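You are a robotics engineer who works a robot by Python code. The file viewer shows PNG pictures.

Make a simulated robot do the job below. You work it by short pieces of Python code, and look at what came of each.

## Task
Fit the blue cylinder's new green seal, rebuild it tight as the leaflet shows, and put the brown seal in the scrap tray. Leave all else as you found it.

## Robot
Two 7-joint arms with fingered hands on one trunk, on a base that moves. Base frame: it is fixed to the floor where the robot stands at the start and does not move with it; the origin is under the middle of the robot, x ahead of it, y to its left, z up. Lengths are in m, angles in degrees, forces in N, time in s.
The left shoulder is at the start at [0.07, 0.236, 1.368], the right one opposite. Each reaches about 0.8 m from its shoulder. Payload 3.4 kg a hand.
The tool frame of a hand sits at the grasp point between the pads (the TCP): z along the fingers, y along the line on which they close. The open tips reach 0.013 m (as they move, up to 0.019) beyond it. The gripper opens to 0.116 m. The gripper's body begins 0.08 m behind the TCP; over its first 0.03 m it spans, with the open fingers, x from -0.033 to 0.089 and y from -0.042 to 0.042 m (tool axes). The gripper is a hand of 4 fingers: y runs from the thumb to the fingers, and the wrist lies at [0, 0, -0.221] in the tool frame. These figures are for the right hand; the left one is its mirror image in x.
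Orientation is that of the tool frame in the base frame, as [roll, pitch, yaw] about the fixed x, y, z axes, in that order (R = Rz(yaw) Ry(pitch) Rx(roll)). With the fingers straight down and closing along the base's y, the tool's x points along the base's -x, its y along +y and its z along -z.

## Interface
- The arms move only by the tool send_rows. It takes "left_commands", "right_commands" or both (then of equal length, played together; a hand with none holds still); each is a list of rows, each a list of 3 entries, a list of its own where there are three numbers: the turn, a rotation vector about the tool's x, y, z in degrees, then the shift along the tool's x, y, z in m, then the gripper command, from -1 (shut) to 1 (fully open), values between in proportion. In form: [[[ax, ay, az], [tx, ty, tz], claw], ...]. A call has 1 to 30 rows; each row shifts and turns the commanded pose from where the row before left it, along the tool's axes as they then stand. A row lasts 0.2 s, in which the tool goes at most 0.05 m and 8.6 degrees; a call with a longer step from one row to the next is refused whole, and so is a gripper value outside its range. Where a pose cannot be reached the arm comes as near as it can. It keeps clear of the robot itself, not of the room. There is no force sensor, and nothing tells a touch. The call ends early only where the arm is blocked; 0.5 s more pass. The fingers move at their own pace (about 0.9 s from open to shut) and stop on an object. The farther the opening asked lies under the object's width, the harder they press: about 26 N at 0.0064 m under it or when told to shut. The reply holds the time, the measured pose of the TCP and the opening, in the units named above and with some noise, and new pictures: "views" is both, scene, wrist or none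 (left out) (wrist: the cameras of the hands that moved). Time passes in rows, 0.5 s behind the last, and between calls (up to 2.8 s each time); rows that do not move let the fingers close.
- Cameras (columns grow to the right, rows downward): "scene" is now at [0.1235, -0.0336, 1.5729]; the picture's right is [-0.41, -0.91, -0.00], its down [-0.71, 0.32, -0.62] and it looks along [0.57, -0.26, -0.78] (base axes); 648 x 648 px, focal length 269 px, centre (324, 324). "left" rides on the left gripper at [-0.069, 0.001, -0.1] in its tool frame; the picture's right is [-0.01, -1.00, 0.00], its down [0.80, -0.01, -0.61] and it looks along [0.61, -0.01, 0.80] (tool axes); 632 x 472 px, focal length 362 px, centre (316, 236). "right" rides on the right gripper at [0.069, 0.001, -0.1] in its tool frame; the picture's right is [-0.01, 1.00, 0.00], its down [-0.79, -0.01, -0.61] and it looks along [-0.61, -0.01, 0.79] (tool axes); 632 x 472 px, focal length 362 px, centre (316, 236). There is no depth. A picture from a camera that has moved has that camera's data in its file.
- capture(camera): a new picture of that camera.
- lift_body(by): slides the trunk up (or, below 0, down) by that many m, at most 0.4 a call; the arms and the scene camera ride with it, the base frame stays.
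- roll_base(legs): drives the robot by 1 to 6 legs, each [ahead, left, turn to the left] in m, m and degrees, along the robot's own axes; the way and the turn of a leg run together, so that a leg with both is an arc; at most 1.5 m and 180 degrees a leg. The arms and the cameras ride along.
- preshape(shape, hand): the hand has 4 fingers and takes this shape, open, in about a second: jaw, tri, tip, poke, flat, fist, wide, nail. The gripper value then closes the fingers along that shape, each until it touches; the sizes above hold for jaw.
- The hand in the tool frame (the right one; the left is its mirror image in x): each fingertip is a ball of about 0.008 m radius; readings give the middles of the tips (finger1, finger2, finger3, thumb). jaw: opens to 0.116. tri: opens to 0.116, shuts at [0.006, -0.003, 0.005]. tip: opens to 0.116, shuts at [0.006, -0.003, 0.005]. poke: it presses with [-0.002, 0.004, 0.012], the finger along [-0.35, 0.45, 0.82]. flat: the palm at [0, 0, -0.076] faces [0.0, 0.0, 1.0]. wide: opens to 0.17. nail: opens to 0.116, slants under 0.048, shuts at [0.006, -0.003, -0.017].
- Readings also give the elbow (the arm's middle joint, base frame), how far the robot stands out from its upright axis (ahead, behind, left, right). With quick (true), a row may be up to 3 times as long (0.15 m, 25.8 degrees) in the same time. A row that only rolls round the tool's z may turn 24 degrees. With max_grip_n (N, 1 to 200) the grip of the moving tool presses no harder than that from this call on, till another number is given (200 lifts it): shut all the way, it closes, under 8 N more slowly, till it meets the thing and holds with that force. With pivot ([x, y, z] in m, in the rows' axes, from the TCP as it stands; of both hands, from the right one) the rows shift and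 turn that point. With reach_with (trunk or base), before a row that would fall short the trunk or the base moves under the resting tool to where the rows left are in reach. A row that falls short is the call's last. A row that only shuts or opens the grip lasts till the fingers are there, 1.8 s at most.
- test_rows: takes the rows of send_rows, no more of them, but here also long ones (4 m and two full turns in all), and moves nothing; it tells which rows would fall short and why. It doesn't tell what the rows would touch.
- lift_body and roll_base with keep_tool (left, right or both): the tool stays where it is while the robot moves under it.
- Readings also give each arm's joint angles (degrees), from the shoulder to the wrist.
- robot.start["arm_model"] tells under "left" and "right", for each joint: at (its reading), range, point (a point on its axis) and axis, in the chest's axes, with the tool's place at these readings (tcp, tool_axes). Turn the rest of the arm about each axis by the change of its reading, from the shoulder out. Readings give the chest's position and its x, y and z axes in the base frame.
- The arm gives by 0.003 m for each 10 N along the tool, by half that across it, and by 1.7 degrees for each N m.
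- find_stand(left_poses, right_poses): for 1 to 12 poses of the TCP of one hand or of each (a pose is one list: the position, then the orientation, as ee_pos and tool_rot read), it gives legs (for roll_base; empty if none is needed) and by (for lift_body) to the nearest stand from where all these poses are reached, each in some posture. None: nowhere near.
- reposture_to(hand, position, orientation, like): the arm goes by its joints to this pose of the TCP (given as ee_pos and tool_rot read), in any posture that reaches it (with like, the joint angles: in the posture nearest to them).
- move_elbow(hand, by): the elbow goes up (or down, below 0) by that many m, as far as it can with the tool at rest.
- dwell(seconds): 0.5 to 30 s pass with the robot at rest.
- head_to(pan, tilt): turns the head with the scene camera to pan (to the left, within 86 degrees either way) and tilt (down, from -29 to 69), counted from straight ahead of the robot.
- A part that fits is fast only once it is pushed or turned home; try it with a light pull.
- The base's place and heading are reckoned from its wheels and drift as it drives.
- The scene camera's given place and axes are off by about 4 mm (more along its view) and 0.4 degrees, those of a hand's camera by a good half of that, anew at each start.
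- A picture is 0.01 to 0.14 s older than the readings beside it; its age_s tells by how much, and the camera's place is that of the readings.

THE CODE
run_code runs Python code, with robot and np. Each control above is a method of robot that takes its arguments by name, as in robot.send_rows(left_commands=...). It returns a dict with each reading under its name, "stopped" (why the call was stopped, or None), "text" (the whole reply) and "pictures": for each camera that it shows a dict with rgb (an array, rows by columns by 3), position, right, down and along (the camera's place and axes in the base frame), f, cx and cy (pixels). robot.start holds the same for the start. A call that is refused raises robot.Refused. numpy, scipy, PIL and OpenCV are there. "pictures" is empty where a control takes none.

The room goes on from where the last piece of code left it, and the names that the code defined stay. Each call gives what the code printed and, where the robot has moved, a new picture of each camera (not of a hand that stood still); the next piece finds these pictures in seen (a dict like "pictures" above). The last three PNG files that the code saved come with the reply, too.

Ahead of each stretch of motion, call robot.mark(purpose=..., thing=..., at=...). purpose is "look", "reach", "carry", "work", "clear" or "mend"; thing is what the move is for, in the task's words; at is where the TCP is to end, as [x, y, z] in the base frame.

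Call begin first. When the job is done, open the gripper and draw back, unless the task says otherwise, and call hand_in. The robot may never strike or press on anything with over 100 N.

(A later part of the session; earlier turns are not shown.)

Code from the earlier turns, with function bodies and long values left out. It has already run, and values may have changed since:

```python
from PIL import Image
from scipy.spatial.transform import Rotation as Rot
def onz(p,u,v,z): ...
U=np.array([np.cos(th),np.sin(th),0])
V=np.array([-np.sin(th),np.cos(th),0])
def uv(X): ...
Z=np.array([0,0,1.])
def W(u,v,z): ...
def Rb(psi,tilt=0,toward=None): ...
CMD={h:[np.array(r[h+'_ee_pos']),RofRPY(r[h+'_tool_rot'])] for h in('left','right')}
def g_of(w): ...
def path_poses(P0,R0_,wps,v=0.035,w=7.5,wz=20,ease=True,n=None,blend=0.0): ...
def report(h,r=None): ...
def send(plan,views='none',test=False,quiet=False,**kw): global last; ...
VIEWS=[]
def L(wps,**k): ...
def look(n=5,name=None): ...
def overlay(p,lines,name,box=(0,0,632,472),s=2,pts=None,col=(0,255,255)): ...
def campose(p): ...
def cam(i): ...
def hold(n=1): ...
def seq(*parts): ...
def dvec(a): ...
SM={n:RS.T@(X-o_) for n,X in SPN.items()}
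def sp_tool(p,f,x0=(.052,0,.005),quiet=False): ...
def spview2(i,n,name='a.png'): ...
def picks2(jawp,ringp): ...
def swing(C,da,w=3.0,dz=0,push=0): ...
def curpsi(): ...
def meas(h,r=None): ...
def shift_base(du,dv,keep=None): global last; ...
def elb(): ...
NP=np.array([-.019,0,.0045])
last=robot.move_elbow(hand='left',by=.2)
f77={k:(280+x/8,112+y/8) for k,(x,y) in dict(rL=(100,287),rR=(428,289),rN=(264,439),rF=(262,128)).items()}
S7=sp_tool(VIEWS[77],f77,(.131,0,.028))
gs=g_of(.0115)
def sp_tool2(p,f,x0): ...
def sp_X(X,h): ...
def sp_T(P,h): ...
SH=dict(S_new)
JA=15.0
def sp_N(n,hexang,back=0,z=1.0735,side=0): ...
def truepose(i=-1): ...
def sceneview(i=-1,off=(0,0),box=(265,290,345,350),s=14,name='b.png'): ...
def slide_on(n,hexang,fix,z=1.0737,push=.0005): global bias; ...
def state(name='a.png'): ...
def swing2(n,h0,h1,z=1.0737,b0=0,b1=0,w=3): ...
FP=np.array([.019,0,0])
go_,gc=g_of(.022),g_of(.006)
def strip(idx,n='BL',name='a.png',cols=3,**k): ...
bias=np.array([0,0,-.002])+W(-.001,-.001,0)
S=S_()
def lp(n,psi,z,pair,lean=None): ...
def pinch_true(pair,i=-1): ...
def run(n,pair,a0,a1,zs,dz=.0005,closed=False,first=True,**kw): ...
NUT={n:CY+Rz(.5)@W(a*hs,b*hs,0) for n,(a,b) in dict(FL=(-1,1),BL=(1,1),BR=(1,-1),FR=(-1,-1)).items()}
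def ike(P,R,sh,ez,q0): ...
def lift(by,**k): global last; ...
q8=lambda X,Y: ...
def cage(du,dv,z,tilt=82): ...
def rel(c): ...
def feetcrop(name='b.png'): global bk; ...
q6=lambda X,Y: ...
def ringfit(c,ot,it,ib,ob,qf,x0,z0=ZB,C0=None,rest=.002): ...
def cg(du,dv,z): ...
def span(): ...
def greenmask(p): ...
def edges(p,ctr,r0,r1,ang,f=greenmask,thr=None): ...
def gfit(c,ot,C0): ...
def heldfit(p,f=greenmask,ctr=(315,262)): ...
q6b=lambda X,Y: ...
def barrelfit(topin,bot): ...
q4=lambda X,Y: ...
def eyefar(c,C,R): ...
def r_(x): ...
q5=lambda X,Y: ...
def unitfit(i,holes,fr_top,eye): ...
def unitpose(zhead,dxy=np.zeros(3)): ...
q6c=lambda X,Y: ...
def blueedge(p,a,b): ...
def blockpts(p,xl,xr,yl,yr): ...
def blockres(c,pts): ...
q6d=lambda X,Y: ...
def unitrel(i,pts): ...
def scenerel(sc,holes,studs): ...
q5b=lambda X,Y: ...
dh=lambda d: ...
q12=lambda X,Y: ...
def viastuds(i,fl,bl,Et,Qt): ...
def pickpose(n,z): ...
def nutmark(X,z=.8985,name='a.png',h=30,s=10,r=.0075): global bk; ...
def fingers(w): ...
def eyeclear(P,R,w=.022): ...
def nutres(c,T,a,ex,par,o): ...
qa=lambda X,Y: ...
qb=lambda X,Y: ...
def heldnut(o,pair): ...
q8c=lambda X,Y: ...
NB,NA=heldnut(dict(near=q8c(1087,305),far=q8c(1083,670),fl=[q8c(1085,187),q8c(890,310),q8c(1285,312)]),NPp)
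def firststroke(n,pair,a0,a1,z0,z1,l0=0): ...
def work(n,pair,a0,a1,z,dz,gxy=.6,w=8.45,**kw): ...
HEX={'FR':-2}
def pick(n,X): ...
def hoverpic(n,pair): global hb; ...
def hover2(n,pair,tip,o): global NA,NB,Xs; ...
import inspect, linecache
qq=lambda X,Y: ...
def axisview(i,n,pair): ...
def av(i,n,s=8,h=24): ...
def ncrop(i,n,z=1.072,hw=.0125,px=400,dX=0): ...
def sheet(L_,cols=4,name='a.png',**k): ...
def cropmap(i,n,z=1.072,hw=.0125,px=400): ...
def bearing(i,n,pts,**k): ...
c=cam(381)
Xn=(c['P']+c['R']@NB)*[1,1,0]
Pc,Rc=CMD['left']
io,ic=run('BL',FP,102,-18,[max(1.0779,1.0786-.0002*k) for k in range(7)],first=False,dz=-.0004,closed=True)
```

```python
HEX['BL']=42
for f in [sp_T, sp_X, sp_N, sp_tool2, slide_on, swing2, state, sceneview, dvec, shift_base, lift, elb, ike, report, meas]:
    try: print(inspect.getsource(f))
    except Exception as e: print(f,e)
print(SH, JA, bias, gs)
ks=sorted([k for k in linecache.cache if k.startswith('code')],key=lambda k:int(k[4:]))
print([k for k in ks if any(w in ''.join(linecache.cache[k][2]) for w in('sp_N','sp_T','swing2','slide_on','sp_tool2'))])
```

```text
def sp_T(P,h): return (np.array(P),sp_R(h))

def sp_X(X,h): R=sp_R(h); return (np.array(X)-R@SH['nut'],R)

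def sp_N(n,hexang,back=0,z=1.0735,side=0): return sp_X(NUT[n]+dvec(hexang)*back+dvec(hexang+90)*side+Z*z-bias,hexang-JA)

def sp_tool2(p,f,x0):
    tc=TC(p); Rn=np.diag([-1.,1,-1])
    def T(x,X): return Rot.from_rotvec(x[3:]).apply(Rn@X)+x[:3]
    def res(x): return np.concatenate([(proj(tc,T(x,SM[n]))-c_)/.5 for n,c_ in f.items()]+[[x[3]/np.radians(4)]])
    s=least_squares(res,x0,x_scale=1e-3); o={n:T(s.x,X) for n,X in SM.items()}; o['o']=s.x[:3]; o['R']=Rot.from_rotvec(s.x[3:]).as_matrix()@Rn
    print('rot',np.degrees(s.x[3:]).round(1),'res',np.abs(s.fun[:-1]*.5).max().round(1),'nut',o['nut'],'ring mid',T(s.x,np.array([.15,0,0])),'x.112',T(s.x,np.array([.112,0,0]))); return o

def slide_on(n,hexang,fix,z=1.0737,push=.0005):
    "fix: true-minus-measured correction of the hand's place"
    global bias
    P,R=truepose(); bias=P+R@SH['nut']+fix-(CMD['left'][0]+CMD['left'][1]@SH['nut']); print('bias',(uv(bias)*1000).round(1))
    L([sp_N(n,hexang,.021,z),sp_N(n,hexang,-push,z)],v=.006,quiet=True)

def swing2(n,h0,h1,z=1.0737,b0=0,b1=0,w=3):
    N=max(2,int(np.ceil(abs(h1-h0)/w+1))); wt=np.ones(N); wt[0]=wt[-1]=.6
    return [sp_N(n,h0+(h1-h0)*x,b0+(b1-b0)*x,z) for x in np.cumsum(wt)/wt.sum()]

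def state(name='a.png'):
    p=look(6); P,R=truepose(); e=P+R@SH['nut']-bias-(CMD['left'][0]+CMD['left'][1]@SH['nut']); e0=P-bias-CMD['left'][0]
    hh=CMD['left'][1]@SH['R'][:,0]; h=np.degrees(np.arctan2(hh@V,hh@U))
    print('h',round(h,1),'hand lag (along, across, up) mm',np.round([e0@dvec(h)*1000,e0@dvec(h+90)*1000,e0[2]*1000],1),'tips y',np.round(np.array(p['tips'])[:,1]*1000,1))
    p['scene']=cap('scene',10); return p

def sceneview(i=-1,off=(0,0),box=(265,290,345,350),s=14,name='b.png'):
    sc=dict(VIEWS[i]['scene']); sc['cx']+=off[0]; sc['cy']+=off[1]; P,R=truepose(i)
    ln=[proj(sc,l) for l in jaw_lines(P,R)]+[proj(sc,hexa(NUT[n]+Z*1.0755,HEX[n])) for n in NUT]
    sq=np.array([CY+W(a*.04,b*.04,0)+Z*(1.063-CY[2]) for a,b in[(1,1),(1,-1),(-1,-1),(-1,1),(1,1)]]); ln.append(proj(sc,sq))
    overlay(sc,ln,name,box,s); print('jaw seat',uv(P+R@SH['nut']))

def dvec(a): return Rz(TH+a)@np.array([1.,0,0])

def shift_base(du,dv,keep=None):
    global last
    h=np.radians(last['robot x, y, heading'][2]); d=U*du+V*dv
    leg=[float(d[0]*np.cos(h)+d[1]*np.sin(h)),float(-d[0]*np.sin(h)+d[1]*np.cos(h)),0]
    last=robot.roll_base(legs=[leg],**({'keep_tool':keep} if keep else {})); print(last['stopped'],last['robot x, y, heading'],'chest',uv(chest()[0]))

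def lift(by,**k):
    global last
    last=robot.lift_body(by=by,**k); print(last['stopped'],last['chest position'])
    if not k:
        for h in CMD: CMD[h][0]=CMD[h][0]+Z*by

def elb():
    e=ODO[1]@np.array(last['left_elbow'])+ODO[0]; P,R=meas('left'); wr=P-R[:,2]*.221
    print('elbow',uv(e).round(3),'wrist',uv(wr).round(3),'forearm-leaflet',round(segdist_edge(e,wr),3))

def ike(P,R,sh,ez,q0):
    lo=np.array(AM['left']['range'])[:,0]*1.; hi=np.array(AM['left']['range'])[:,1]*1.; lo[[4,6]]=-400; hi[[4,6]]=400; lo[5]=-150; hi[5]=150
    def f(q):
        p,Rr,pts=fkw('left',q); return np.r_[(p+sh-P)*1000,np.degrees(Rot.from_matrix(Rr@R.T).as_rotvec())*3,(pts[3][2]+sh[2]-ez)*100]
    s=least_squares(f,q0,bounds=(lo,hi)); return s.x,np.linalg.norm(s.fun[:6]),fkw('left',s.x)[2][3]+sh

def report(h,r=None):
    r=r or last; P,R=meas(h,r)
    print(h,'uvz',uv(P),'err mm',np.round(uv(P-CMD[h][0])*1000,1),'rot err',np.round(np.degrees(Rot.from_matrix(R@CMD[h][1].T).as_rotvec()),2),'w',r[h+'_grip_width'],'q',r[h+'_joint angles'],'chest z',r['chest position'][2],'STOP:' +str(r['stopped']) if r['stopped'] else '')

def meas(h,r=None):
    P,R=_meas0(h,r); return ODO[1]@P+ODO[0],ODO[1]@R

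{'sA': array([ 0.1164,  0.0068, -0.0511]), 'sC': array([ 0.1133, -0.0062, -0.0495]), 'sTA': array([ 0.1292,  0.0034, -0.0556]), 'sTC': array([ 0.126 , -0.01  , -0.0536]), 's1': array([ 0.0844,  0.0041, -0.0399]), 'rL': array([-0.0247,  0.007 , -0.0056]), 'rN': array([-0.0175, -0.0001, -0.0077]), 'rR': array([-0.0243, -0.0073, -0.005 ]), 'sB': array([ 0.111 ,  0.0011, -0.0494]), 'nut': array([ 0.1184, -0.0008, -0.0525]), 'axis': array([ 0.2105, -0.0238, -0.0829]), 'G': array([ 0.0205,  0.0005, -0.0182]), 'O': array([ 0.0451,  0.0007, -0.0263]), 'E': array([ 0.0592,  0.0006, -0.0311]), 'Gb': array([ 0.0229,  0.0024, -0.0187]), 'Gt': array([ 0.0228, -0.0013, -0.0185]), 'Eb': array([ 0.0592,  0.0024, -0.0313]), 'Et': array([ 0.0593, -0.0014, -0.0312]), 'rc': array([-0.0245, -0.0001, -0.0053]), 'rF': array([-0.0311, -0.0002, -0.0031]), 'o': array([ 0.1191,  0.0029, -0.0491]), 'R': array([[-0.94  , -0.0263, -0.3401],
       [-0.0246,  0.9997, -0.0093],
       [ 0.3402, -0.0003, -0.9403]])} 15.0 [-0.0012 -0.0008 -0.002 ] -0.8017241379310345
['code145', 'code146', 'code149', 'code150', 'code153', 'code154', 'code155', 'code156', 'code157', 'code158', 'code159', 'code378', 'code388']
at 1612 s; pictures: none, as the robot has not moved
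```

```python
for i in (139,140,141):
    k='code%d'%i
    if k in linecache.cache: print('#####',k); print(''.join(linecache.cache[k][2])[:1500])
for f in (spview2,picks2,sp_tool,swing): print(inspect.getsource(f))
print({k:v.round(4).tolist() for k,v in SM.items()}); print(NP,S7['rc'])
for i in range(76,92):
    p=VIEWS[i]; P,R=p['cmd']; Pm,Rm=p['meas']; print(i,uv(P).round(4),(uv(Pm-P)*1000).round(1),np.round(np.array(p['tips'])[:,1]*1000,1),p['q'])
Image.fromarray(np.vstack([np.hstack([VIEWS[i]['rgb'] for i in r]) for r in((77,78),(79,91))])).save('a.png')
Image.fromarray(np.vstack([np.hstack([VIEWS[i]['rgb'] for i in r]) for r in((82,83),(84,85))])).save('b.png')
```

```text
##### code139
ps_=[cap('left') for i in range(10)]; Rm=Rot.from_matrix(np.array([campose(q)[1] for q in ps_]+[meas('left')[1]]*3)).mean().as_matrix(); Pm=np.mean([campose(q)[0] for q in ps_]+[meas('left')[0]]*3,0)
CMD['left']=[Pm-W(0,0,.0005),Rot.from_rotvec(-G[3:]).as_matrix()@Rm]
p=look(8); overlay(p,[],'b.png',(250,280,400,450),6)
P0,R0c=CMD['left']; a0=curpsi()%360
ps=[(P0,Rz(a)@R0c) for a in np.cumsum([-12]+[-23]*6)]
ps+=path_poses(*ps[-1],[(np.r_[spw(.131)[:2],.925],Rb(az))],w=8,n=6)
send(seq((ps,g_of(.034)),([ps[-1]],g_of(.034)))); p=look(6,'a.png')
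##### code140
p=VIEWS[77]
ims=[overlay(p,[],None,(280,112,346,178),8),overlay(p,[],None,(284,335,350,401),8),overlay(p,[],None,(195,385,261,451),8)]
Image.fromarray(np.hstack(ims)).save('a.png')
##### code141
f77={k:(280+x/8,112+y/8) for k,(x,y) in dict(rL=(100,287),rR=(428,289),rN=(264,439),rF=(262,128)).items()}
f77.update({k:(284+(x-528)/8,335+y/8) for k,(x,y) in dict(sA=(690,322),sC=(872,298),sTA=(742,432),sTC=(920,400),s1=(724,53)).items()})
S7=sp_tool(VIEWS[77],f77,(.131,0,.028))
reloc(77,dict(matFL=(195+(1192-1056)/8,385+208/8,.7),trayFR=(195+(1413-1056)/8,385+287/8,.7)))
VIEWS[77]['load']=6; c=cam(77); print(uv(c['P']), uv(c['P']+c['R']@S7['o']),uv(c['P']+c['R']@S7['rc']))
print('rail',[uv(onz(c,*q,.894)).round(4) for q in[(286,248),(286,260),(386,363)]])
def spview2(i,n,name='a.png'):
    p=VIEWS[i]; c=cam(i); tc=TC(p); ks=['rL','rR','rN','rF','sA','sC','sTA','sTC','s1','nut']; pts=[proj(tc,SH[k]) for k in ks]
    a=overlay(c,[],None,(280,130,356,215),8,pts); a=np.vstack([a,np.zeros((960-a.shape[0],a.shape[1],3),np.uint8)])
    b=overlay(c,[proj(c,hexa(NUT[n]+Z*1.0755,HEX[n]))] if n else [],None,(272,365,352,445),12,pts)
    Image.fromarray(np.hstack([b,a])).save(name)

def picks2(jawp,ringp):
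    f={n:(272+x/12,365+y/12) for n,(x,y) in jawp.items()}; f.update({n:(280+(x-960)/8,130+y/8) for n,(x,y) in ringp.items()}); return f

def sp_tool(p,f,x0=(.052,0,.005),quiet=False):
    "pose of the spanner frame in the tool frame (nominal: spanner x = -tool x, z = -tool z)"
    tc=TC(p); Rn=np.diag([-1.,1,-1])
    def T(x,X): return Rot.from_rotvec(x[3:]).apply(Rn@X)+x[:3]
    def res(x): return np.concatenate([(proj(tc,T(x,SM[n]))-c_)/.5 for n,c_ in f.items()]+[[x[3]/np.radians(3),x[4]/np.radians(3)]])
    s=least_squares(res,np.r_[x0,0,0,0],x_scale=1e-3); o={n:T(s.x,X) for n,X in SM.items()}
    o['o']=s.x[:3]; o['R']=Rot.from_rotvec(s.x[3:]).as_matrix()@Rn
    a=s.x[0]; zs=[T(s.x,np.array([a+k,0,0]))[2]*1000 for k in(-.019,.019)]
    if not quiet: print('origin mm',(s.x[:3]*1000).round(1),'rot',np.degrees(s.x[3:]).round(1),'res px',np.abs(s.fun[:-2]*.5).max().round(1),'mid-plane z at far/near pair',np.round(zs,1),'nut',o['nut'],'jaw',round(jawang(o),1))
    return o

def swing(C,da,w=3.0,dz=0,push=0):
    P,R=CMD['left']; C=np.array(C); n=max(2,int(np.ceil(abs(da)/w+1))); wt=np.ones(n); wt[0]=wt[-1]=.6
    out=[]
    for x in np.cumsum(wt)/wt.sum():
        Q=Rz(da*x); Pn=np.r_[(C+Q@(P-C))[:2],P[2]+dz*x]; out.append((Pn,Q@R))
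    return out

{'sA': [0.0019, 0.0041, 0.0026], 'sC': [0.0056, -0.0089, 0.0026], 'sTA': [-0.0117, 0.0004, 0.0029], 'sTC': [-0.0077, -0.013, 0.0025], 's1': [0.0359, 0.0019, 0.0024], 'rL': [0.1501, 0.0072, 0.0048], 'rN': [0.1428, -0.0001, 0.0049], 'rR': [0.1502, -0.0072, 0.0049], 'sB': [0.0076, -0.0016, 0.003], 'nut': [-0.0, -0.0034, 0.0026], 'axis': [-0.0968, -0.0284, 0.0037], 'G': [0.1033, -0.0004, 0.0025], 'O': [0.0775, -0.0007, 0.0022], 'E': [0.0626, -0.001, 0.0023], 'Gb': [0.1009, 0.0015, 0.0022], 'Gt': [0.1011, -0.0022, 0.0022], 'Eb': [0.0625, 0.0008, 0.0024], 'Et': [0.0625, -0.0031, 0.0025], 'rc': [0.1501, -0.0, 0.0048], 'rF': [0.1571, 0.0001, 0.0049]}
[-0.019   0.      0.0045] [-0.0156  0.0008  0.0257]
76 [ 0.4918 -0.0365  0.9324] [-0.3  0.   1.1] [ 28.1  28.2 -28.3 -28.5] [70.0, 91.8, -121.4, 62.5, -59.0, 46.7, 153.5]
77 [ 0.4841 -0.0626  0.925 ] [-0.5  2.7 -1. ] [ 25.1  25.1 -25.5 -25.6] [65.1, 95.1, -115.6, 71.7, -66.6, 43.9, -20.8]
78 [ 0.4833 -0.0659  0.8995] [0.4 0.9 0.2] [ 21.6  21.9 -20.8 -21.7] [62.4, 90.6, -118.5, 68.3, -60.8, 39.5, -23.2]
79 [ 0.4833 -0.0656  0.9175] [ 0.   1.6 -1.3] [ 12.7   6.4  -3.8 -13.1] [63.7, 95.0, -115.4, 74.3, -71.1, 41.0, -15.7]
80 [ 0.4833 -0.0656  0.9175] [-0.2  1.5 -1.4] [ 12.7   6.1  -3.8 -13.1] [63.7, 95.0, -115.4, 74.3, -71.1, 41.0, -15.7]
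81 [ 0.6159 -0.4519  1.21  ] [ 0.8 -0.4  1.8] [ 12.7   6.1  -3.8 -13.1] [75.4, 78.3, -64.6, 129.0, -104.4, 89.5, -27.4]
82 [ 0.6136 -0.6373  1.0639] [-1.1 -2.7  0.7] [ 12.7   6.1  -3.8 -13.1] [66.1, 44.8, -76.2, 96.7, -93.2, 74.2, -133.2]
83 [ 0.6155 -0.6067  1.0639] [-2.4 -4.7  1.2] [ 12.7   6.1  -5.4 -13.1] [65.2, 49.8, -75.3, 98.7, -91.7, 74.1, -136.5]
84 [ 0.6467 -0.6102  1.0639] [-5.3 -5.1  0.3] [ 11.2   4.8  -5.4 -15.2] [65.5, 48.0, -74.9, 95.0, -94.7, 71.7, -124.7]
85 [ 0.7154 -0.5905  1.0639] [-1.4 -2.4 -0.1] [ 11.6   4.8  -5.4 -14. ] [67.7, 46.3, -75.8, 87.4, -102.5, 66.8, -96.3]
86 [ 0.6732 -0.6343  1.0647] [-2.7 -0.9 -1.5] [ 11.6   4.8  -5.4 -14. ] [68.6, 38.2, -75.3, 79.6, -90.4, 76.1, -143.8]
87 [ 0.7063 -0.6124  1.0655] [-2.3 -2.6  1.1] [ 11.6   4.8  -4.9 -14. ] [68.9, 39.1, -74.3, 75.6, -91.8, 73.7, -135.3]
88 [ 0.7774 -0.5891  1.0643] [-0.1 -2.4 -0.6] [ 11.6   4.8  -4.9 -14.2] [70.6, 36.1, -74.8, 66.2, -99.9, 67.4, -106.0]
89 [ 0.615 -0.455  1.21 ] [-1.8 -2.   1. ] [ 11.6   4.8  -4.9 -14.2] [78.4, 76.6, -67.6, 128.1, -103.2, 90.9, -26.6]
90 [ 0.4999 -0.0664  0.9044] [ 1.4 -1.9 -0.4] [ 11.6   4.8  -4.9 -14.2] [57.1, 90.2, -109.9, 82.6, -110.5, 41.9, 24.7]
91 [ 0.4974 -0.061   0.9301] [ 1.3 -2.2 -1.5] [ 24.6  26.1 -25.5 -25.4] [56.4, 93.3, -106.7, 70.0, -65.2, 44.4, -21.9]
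at 1612 s; pictures: a.png, b.png
```

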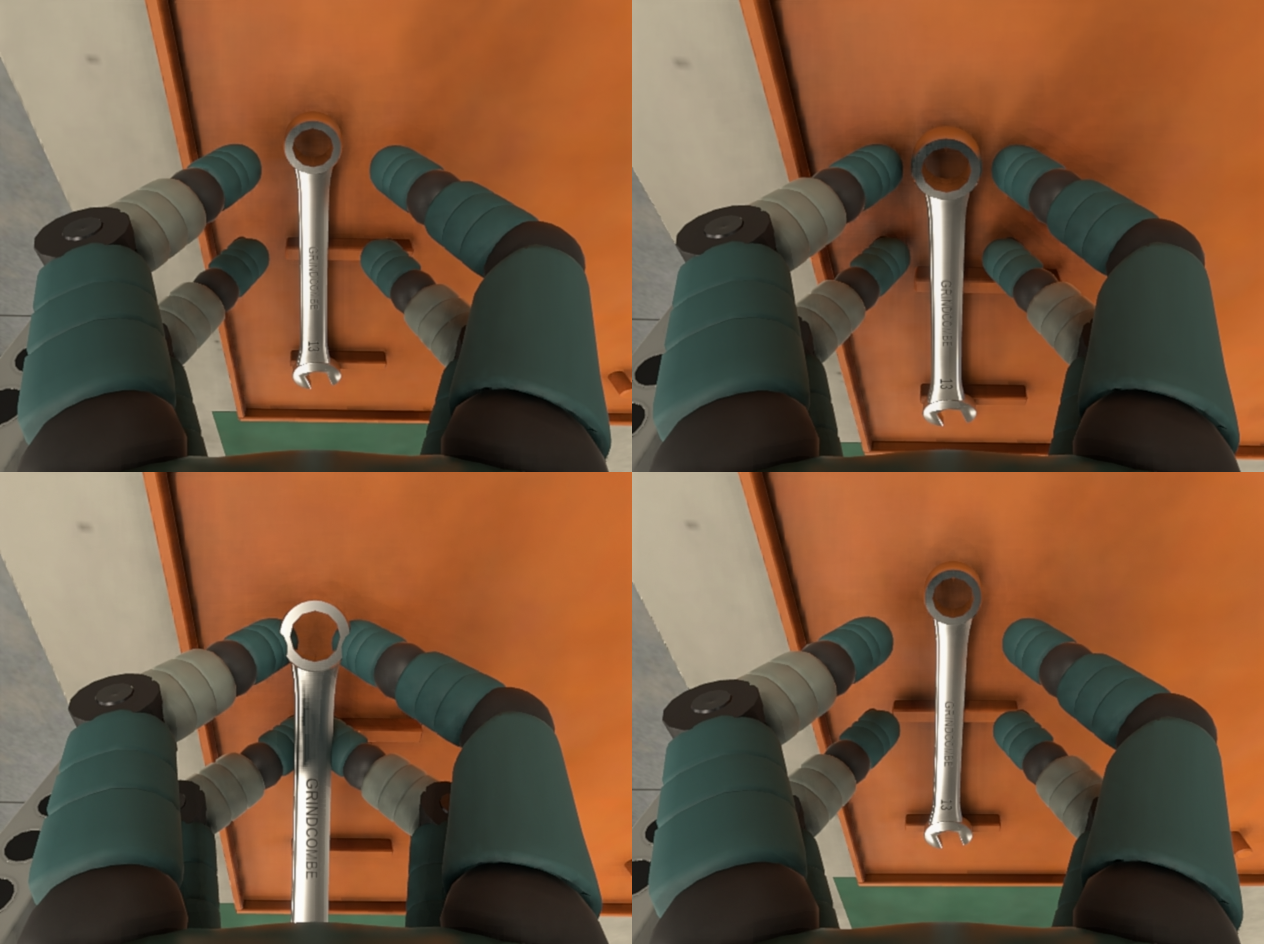

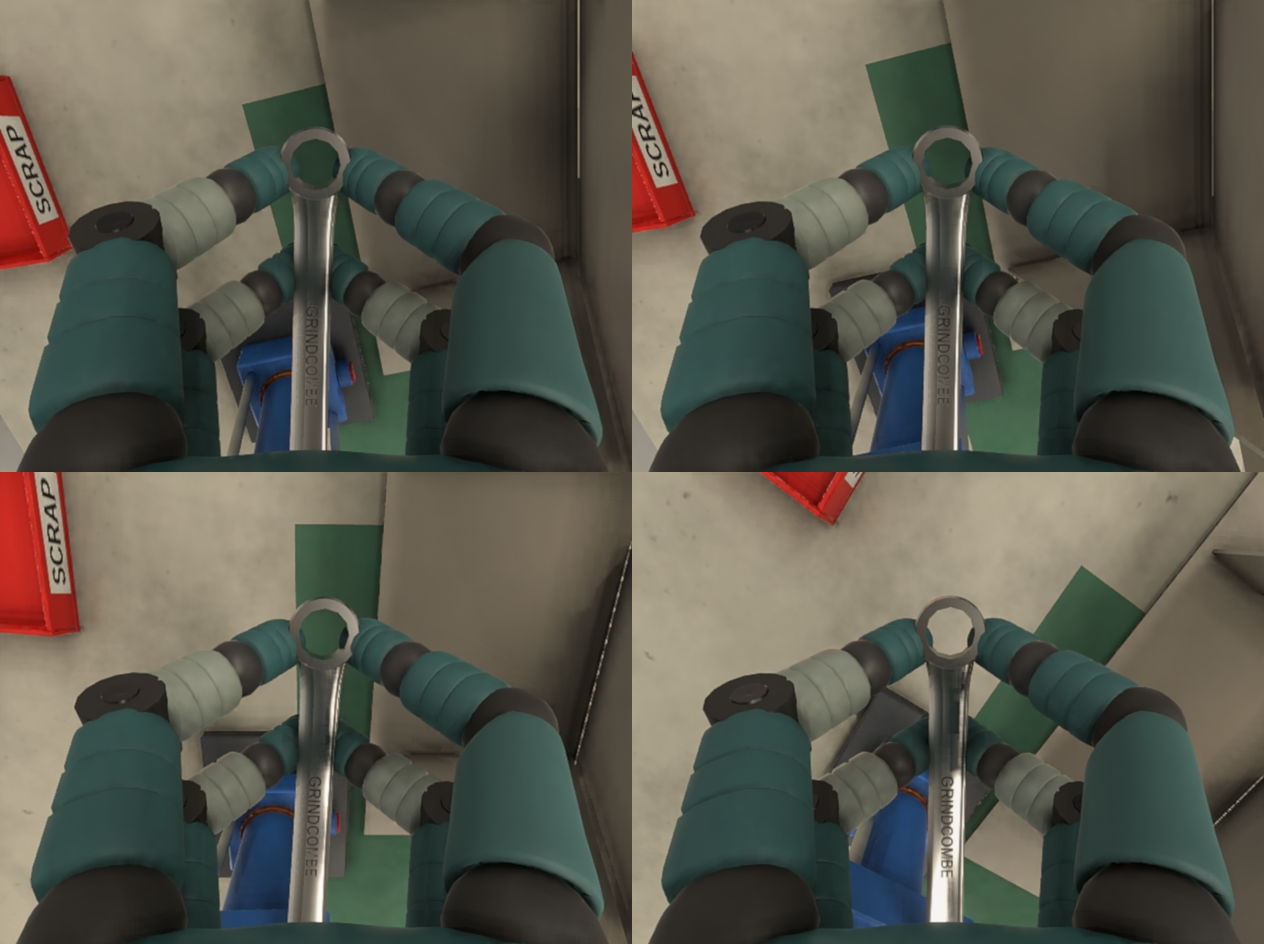

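```python
sheet([(404,'FL'),(381,'BR'),(404,'BL'),(380,'BR')],hw=.015)
c=cam(91); print('ring',uv(onz(c,953-632,596-472,.899)).round(4),'jaw',uv(onz(c,950-632,833-472,.8965)).round(4))
c=cam(77); print('77 ring',uv(onz(c,313,148,.899)).round(4),uv(c['P']).round(4)); c=cam(78); print('78 ring',uv(onz(c,946-632,169,.899)).round(4),uv(c['P']).round(4),uv(c['P']+c['R']@NP).round(4))
c=cam(376); print('376 jaw',uv(onz(c,103,170,.8965)).round(4))
```

```text
ring [ 0.4995 -0.0391  0.899 ] jaw [ 0.4996 -0.1917  0.8965]
77 ring [ 0.4824 -0.0443  0.899 ] [ 0.4833 -0.0599  0.9249]
78 ring [ 0.4828 -0.0457  0.899 ] [ 0.4833 -0.0654  0.8999] [ 0.4831 -0.0464  0.8954]
376 jaw [ 0.4967 -0.1875  0.8965]
at 1612 s; pictures: a.png
```

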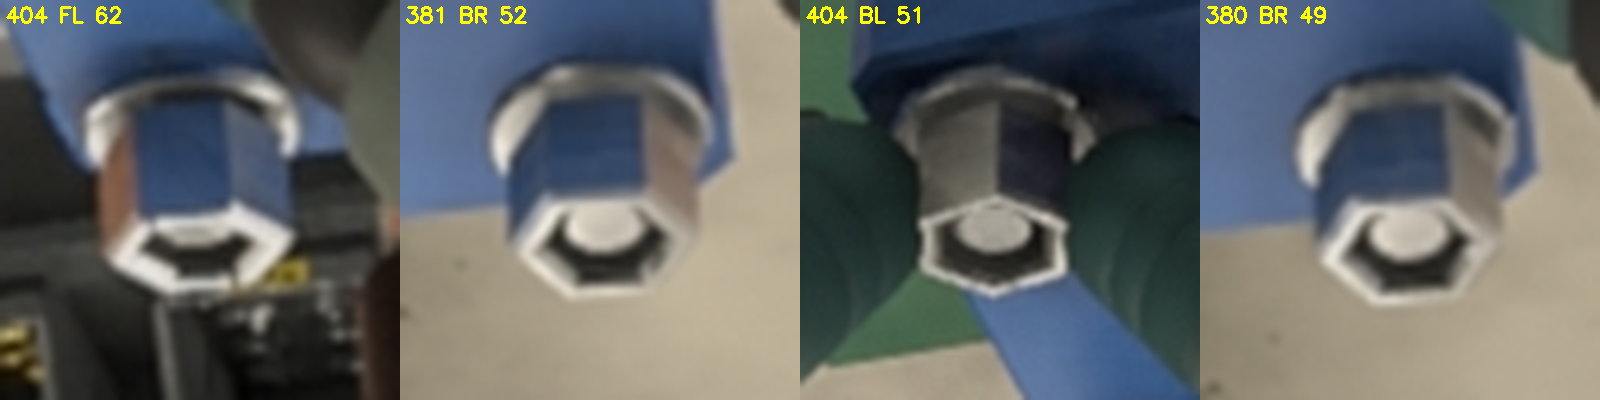

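```python
bearing(404,'FL',[(138,217),(232,202),(296,238),(257,286),(163,296),(104,262)],hw=.015)
bearing(381,'BR',[(545,198),(645,194),(695,242),(657,293),(567,300),(513,253)],hw=.015)
bearing(404,'BL',[(997,193),(1069,215),(1065,273),(993,299),(921,272),(920,217)],hw=.015)
CMD['left'][0]=CMD['left'][0]-S.off; S.off=np.zeros(3)
P,R=CMD['left']; a=lp('BL',-18,1.091,FP); a=(a[0]+U*.006,a[1]); b=lp('BL',-5,1.110,FP,7); b=(b[0]+U*.014+V*.014,b[1])
T1=(W(.4985,-.057,.925),Rb(90))
way=path_poses(P,R,[a,b,(W(.70,-.32,1.12),Rb(22)),(W(.53,-.10,1.0),Rb(80)),T1],v=.042,w=8.3,blend=.7); ec=[eyeclear(*q,.028) for q in way]; print(ec[:6],len(way))
gr=[go_]*3+[g_of(.034)]*(len(way)-3)
t=send(seq((hold(1),go_),(way,gr)),test=True)
```

```text
404 FL centre [ 0.64   -0.4258] corner bearing 26.8 r 8.0 rms 0.34
381 BR centre [ 0.7006 -0.4846] corner bearing 57.6 r 7.2 rms 0.17
404 BL centre [ 0.6991 -0.4254] corner bearing 42.3 r 7.1 rms 0.28
[7.1, 15.0, 22.6, 23.1, 35.1, 54.5] 17
every row is in reach
left fingertips at the last pose, as now bent (base frame): [[0.464, -0.144, 0.922], [0.453, -0.18, 0.922], [0.478, -0.186, 0.923], [0.486, -0.15, 0.922]]
at 1616 s; pictures: scene
```

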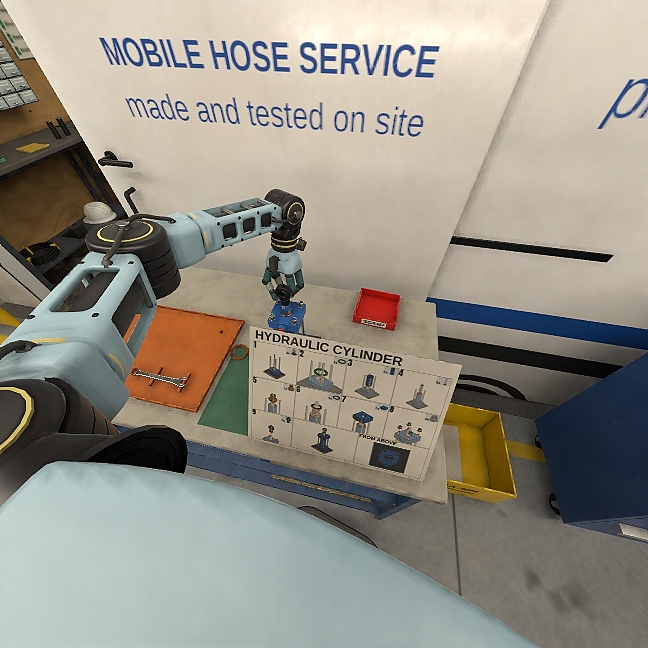

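```python
HEX.update(FL=27,BR=58,BL=42,FR=33)
robot.mark(purpose='reach',thing='spanner, at its ring',at=[float(x) for x in W(.4985,-.059,.8985)])
send(seq((hold(1),go_),(way,gr))); p=look(6,'b.png'); i=len(VIEWS)-1
ims=[overlay(p,[],None,(280,112,346,178),8),overlay(p,[],None,(284,335,350,401),8)]
Image.fromarray(np.hstack(ims)).save('a.png')
```

```text
left uvz [ 0.4969 -0.0548  0.9272] err mm [-1.6  2.2  2.2] rot err [0.41 0.01 0.23] w 0.033 q [62.5, 92.7, -112.9, 68.2, -65.0, 44.7, -22.4] chest z 1.3734 
view 405
at 1621 s; pictures: scene, left, b.png, a.png
```

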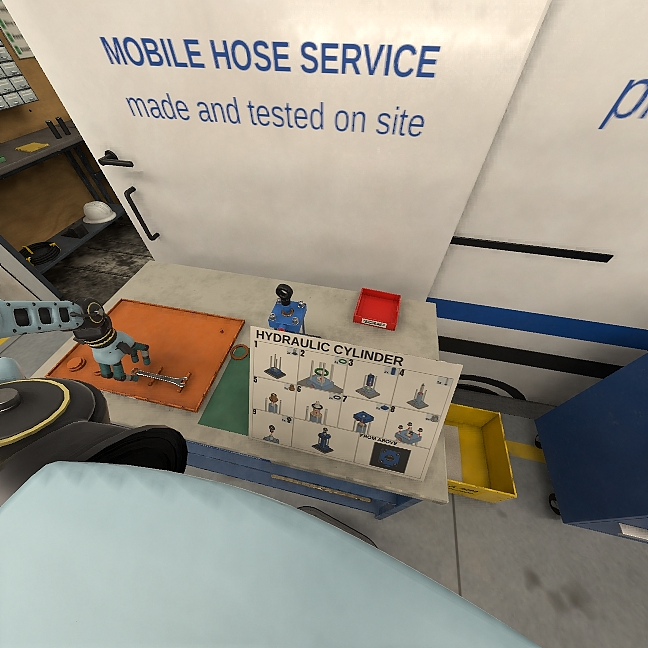

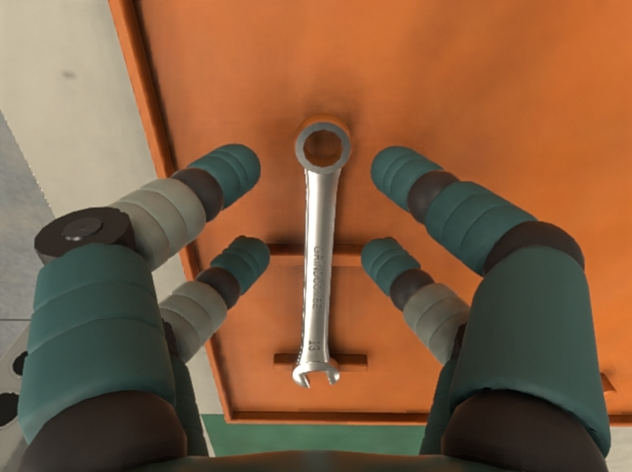

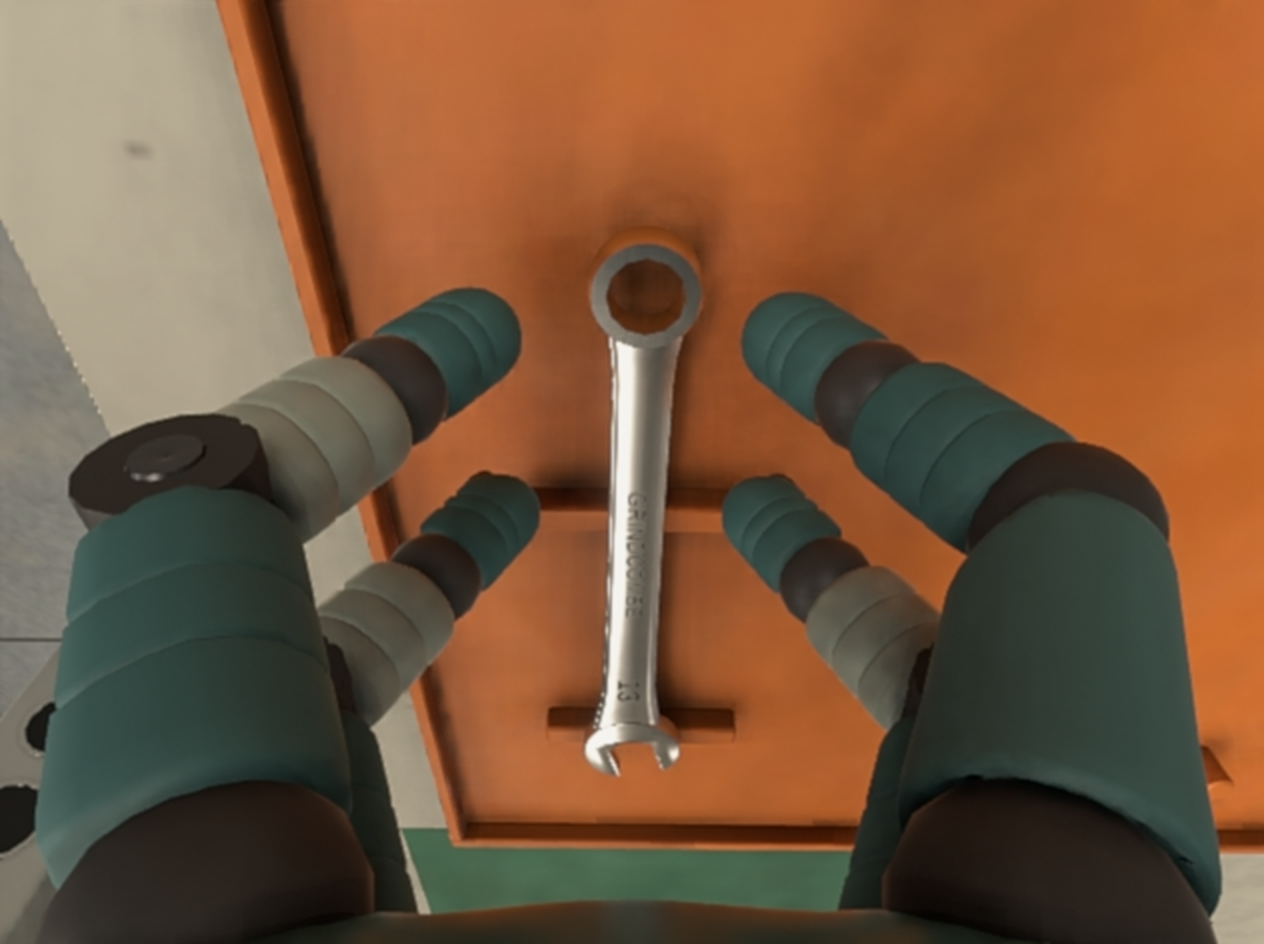

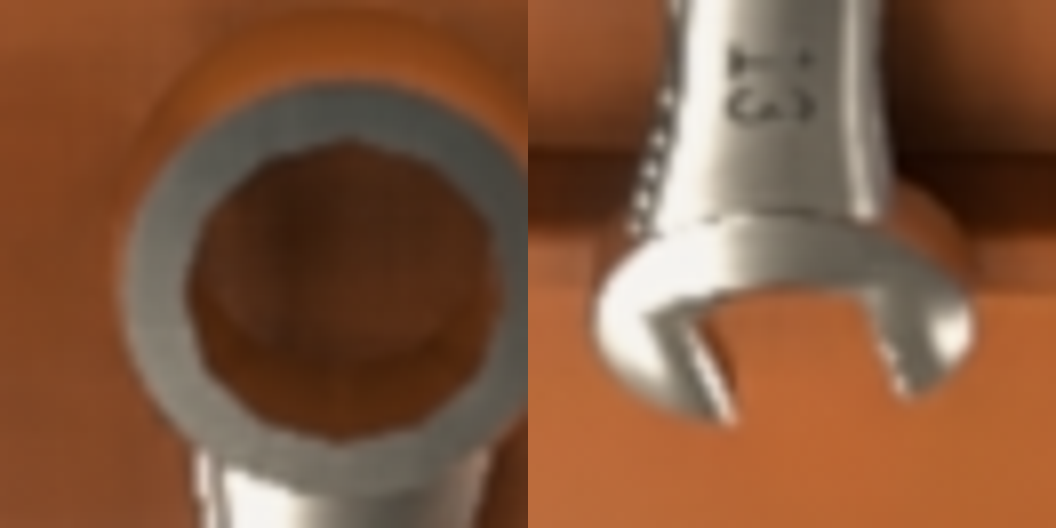

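```python
f405={k:(280+x/8,112+y/8) for k,(x,y) in dict(rL=(183,283),rR=(503,287),rN=(340,442),rF=(345,137)).items()}
f405.update({k:(284+(x-528)/8,335+y/8) for k,(x,y) in dict(sA=(682,315),sC=(865,292),sTA=(738,425),sTC=(910,398),s1=(728,50)).items()})
S8=sp_tool(VIEWS[405],f405,(.131,0,.028)); S7b=sp_tool(VIEWS[77],f77,(.131,0,.028))
f78=picks2(dict(sA=(395,588),sC=(680,548),sTA=(468,735),sTC=(760,688),s1=(438,172)),dict(rL=(1037,318),rR=(1434,322),rN=(1237,500),rF=(1235,143))); S78=sp_tool(VIEWS[78],f78,(.131,0,.004))
print(S8['rc'],S7b['rc'],S78['rc'])
yaw=lambda S_:np.degrees(np.arctan2(-S_['R'][1,0],-S_['R'][0,0])); print(yaw(S8),yaw(S7b),yaw(S78))
P,R=truepose(); print(uv(P),uv(P+R@S8['rc']))
```

```text
origin mm [132.6   1.5  27. ] rot [-0.3 -0.2  1.6] res px 1.1 mid-plane z at far/near pair [26.7 26.6] nut [ 0.1327 -0.0019  0.0244] jaw 12.9
origin mm [131.7   1.   26.1] rot [ 0.5 -0.6  0.1] res px 0.7 mid-plane z at far/near pair [25.  24.6] nut [ 0.1318 -0.0024  0.0234] jaw 14.4
origin mm [128.1   0.5   1.2] rot [ 0.  -0.3  0.1] res px 0.4 mid-plane z at far/near pair [0.7 0.5] nut [ 0.1281 -0.0029 -0.0014] jaw 14.3
[-0.0174 -0.0027  0.0217] [-0.0183  0.0007  0.0198] [-0.022   0.0001 -0.0043]
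1.6099425495096336 0.10718987003433281 0.148250513583065
[ 0.4955 -0.0551  0.9271] [ 0.4982 -0.0375  0.9055]
at 1621 s; pictures: none, as the robot has not moved
```

```python
P0,R0c=CMD['left']; Q=Rot.from_euler('z',1.5,degrees=True).as_matrix(); R1=R0c@Q
Pg=P0+R0c@np.array([S8['rc'][0],S8['rc'][1],0])-R1@np.array([-.0215,0,0]); Pg[2]=P0[2]+(.8992-P[2])
L([(Pg+Z*.008,R1),(Pg,R1)],n=4,g=g_of(.028))
p=look(6); i=len(VIEWS)-1; print(campose(p)[0][2],last['left_fingertips'])
Image.fromarray(np.hstack([np.vstack([overlay(VIEWS[k],[],None,(270,120,360,215),6),overlay(VIEWS[k],[],None,(270,365,360,445),6)]) for k in(78,i)])).save('a.png')
```

```text
left uvz [ 0.4999 -0.0608  0.8999] err mm [-0.8  0.2  2.8] rot err [0.32 0.03 0.63] w 0.0275 q [59.0, 87.3, -115.2, 63.6, -58.4, 40.8, -26.3] chest z 1.3734 
view 406
0.8998300862599685 [[-0.0198, 0.0229, 0.0049], [0.0188, 0.0219, 0.0053], [0.0192, -0.0219, 0.0049], [-0.0181, -0.0222, 0.005]]
at 1622 s; pictures: scene, left, a.png
```

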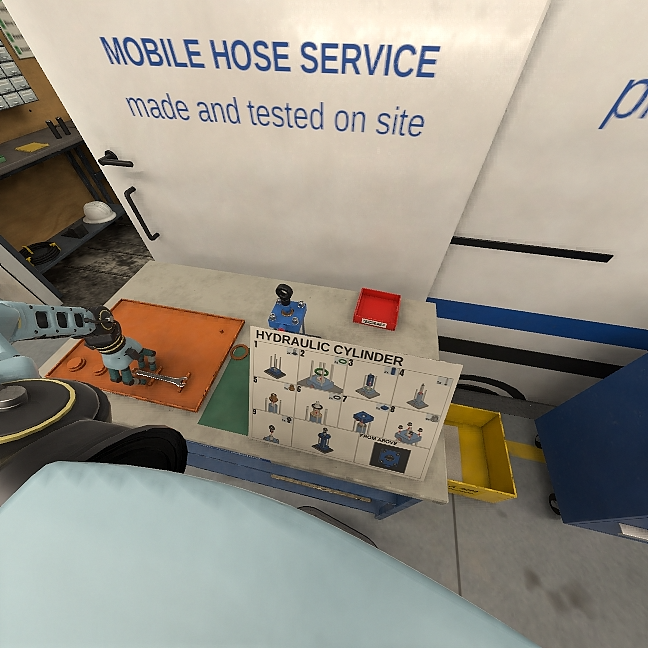

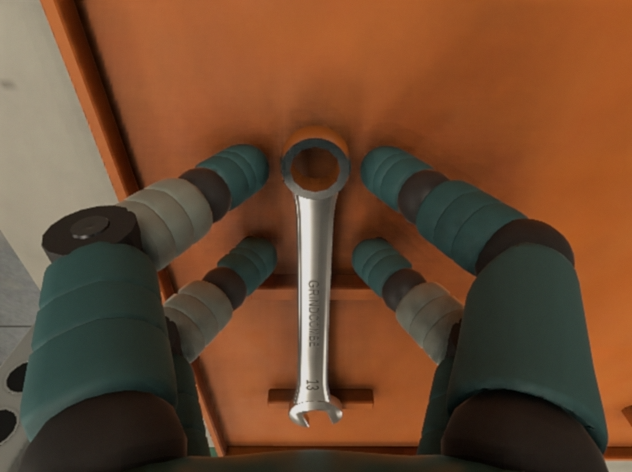

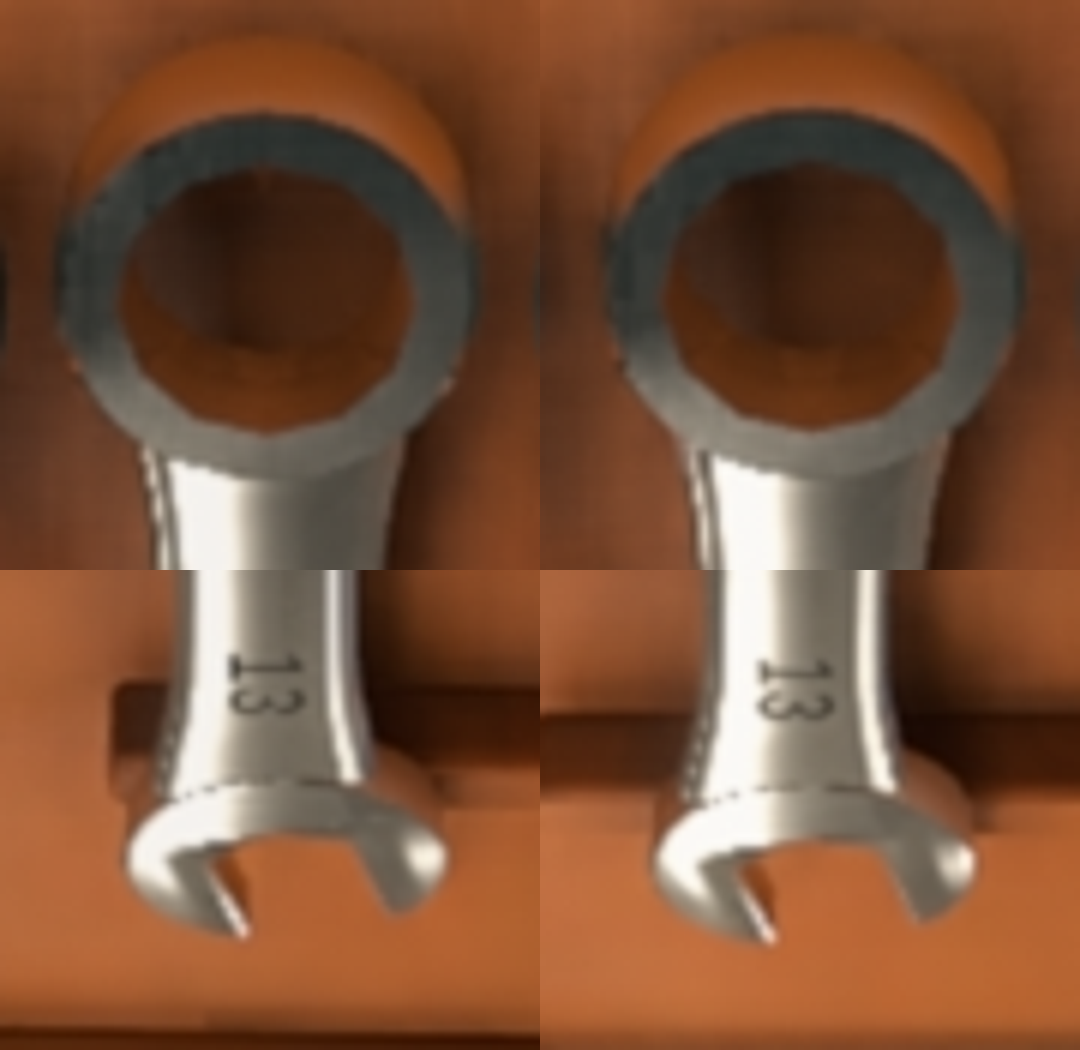

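```python
P0,R0c=CMD['left']; psi=curpsi(); Pg=P0+R0c@np.array([-.0006,0,0])-Z*.0013; gs=g_of(.0115)
robot.mark(purpose='work',thing='spanner, grip and lift it',at=[float(x) for x in Pg+Z*.02])
send(seq(([(Pg,R0c)],g_of(.028)),([(Pg,R0c)],gs)),max_grip_n=20,quiet=True); print(last['left_fingertips'])
X=Pg+R0c@NP
def tl(h,th): R=Rb(psi,th,psi); return (X+Z*h-R@NP,R)
send(seq(([tl(.0015,1.5),tl(.003,3.2),tl(.0035,4.3),tl(.007,4.0),tl(.014,3),tl(.02,2)],gs))); print(last['left_fingertips'])
p=look(6); i=len(VIEWS)-1
Image.fromarray(np.hstack([overlay(VIEWS[k],[],None,(250,110,380,460),3) for k in(79,81,89,i)])).save('a.png')
```

```text
[[-0.0187, 0.0156, 0.0051], [0.0192, 0.0184, 0.0049], [0.0187, -0.0143, 0.0038], [-0.0182, -0.0151, 0.0052]]
left uvz [ 0.5015 -0.0612  0.9189] err mm [ 0.8 -0.6  3.7] rot err [ 0.36 -0.19  0.43] w 0.0147 q [61.5, 91.3, -113.0, 69.3, -68.6, 42.3, -19.0] chest z 1.3713 
[[-0.0184, 0.0137, 0.0036], [0.019, 0.0066, 0.0004], [0.0186, -0.004, -0.0003], [-0.017, -0.0142, 0.0036]]
view 407
at 1625 s; pictures: scene, left, a.png
```

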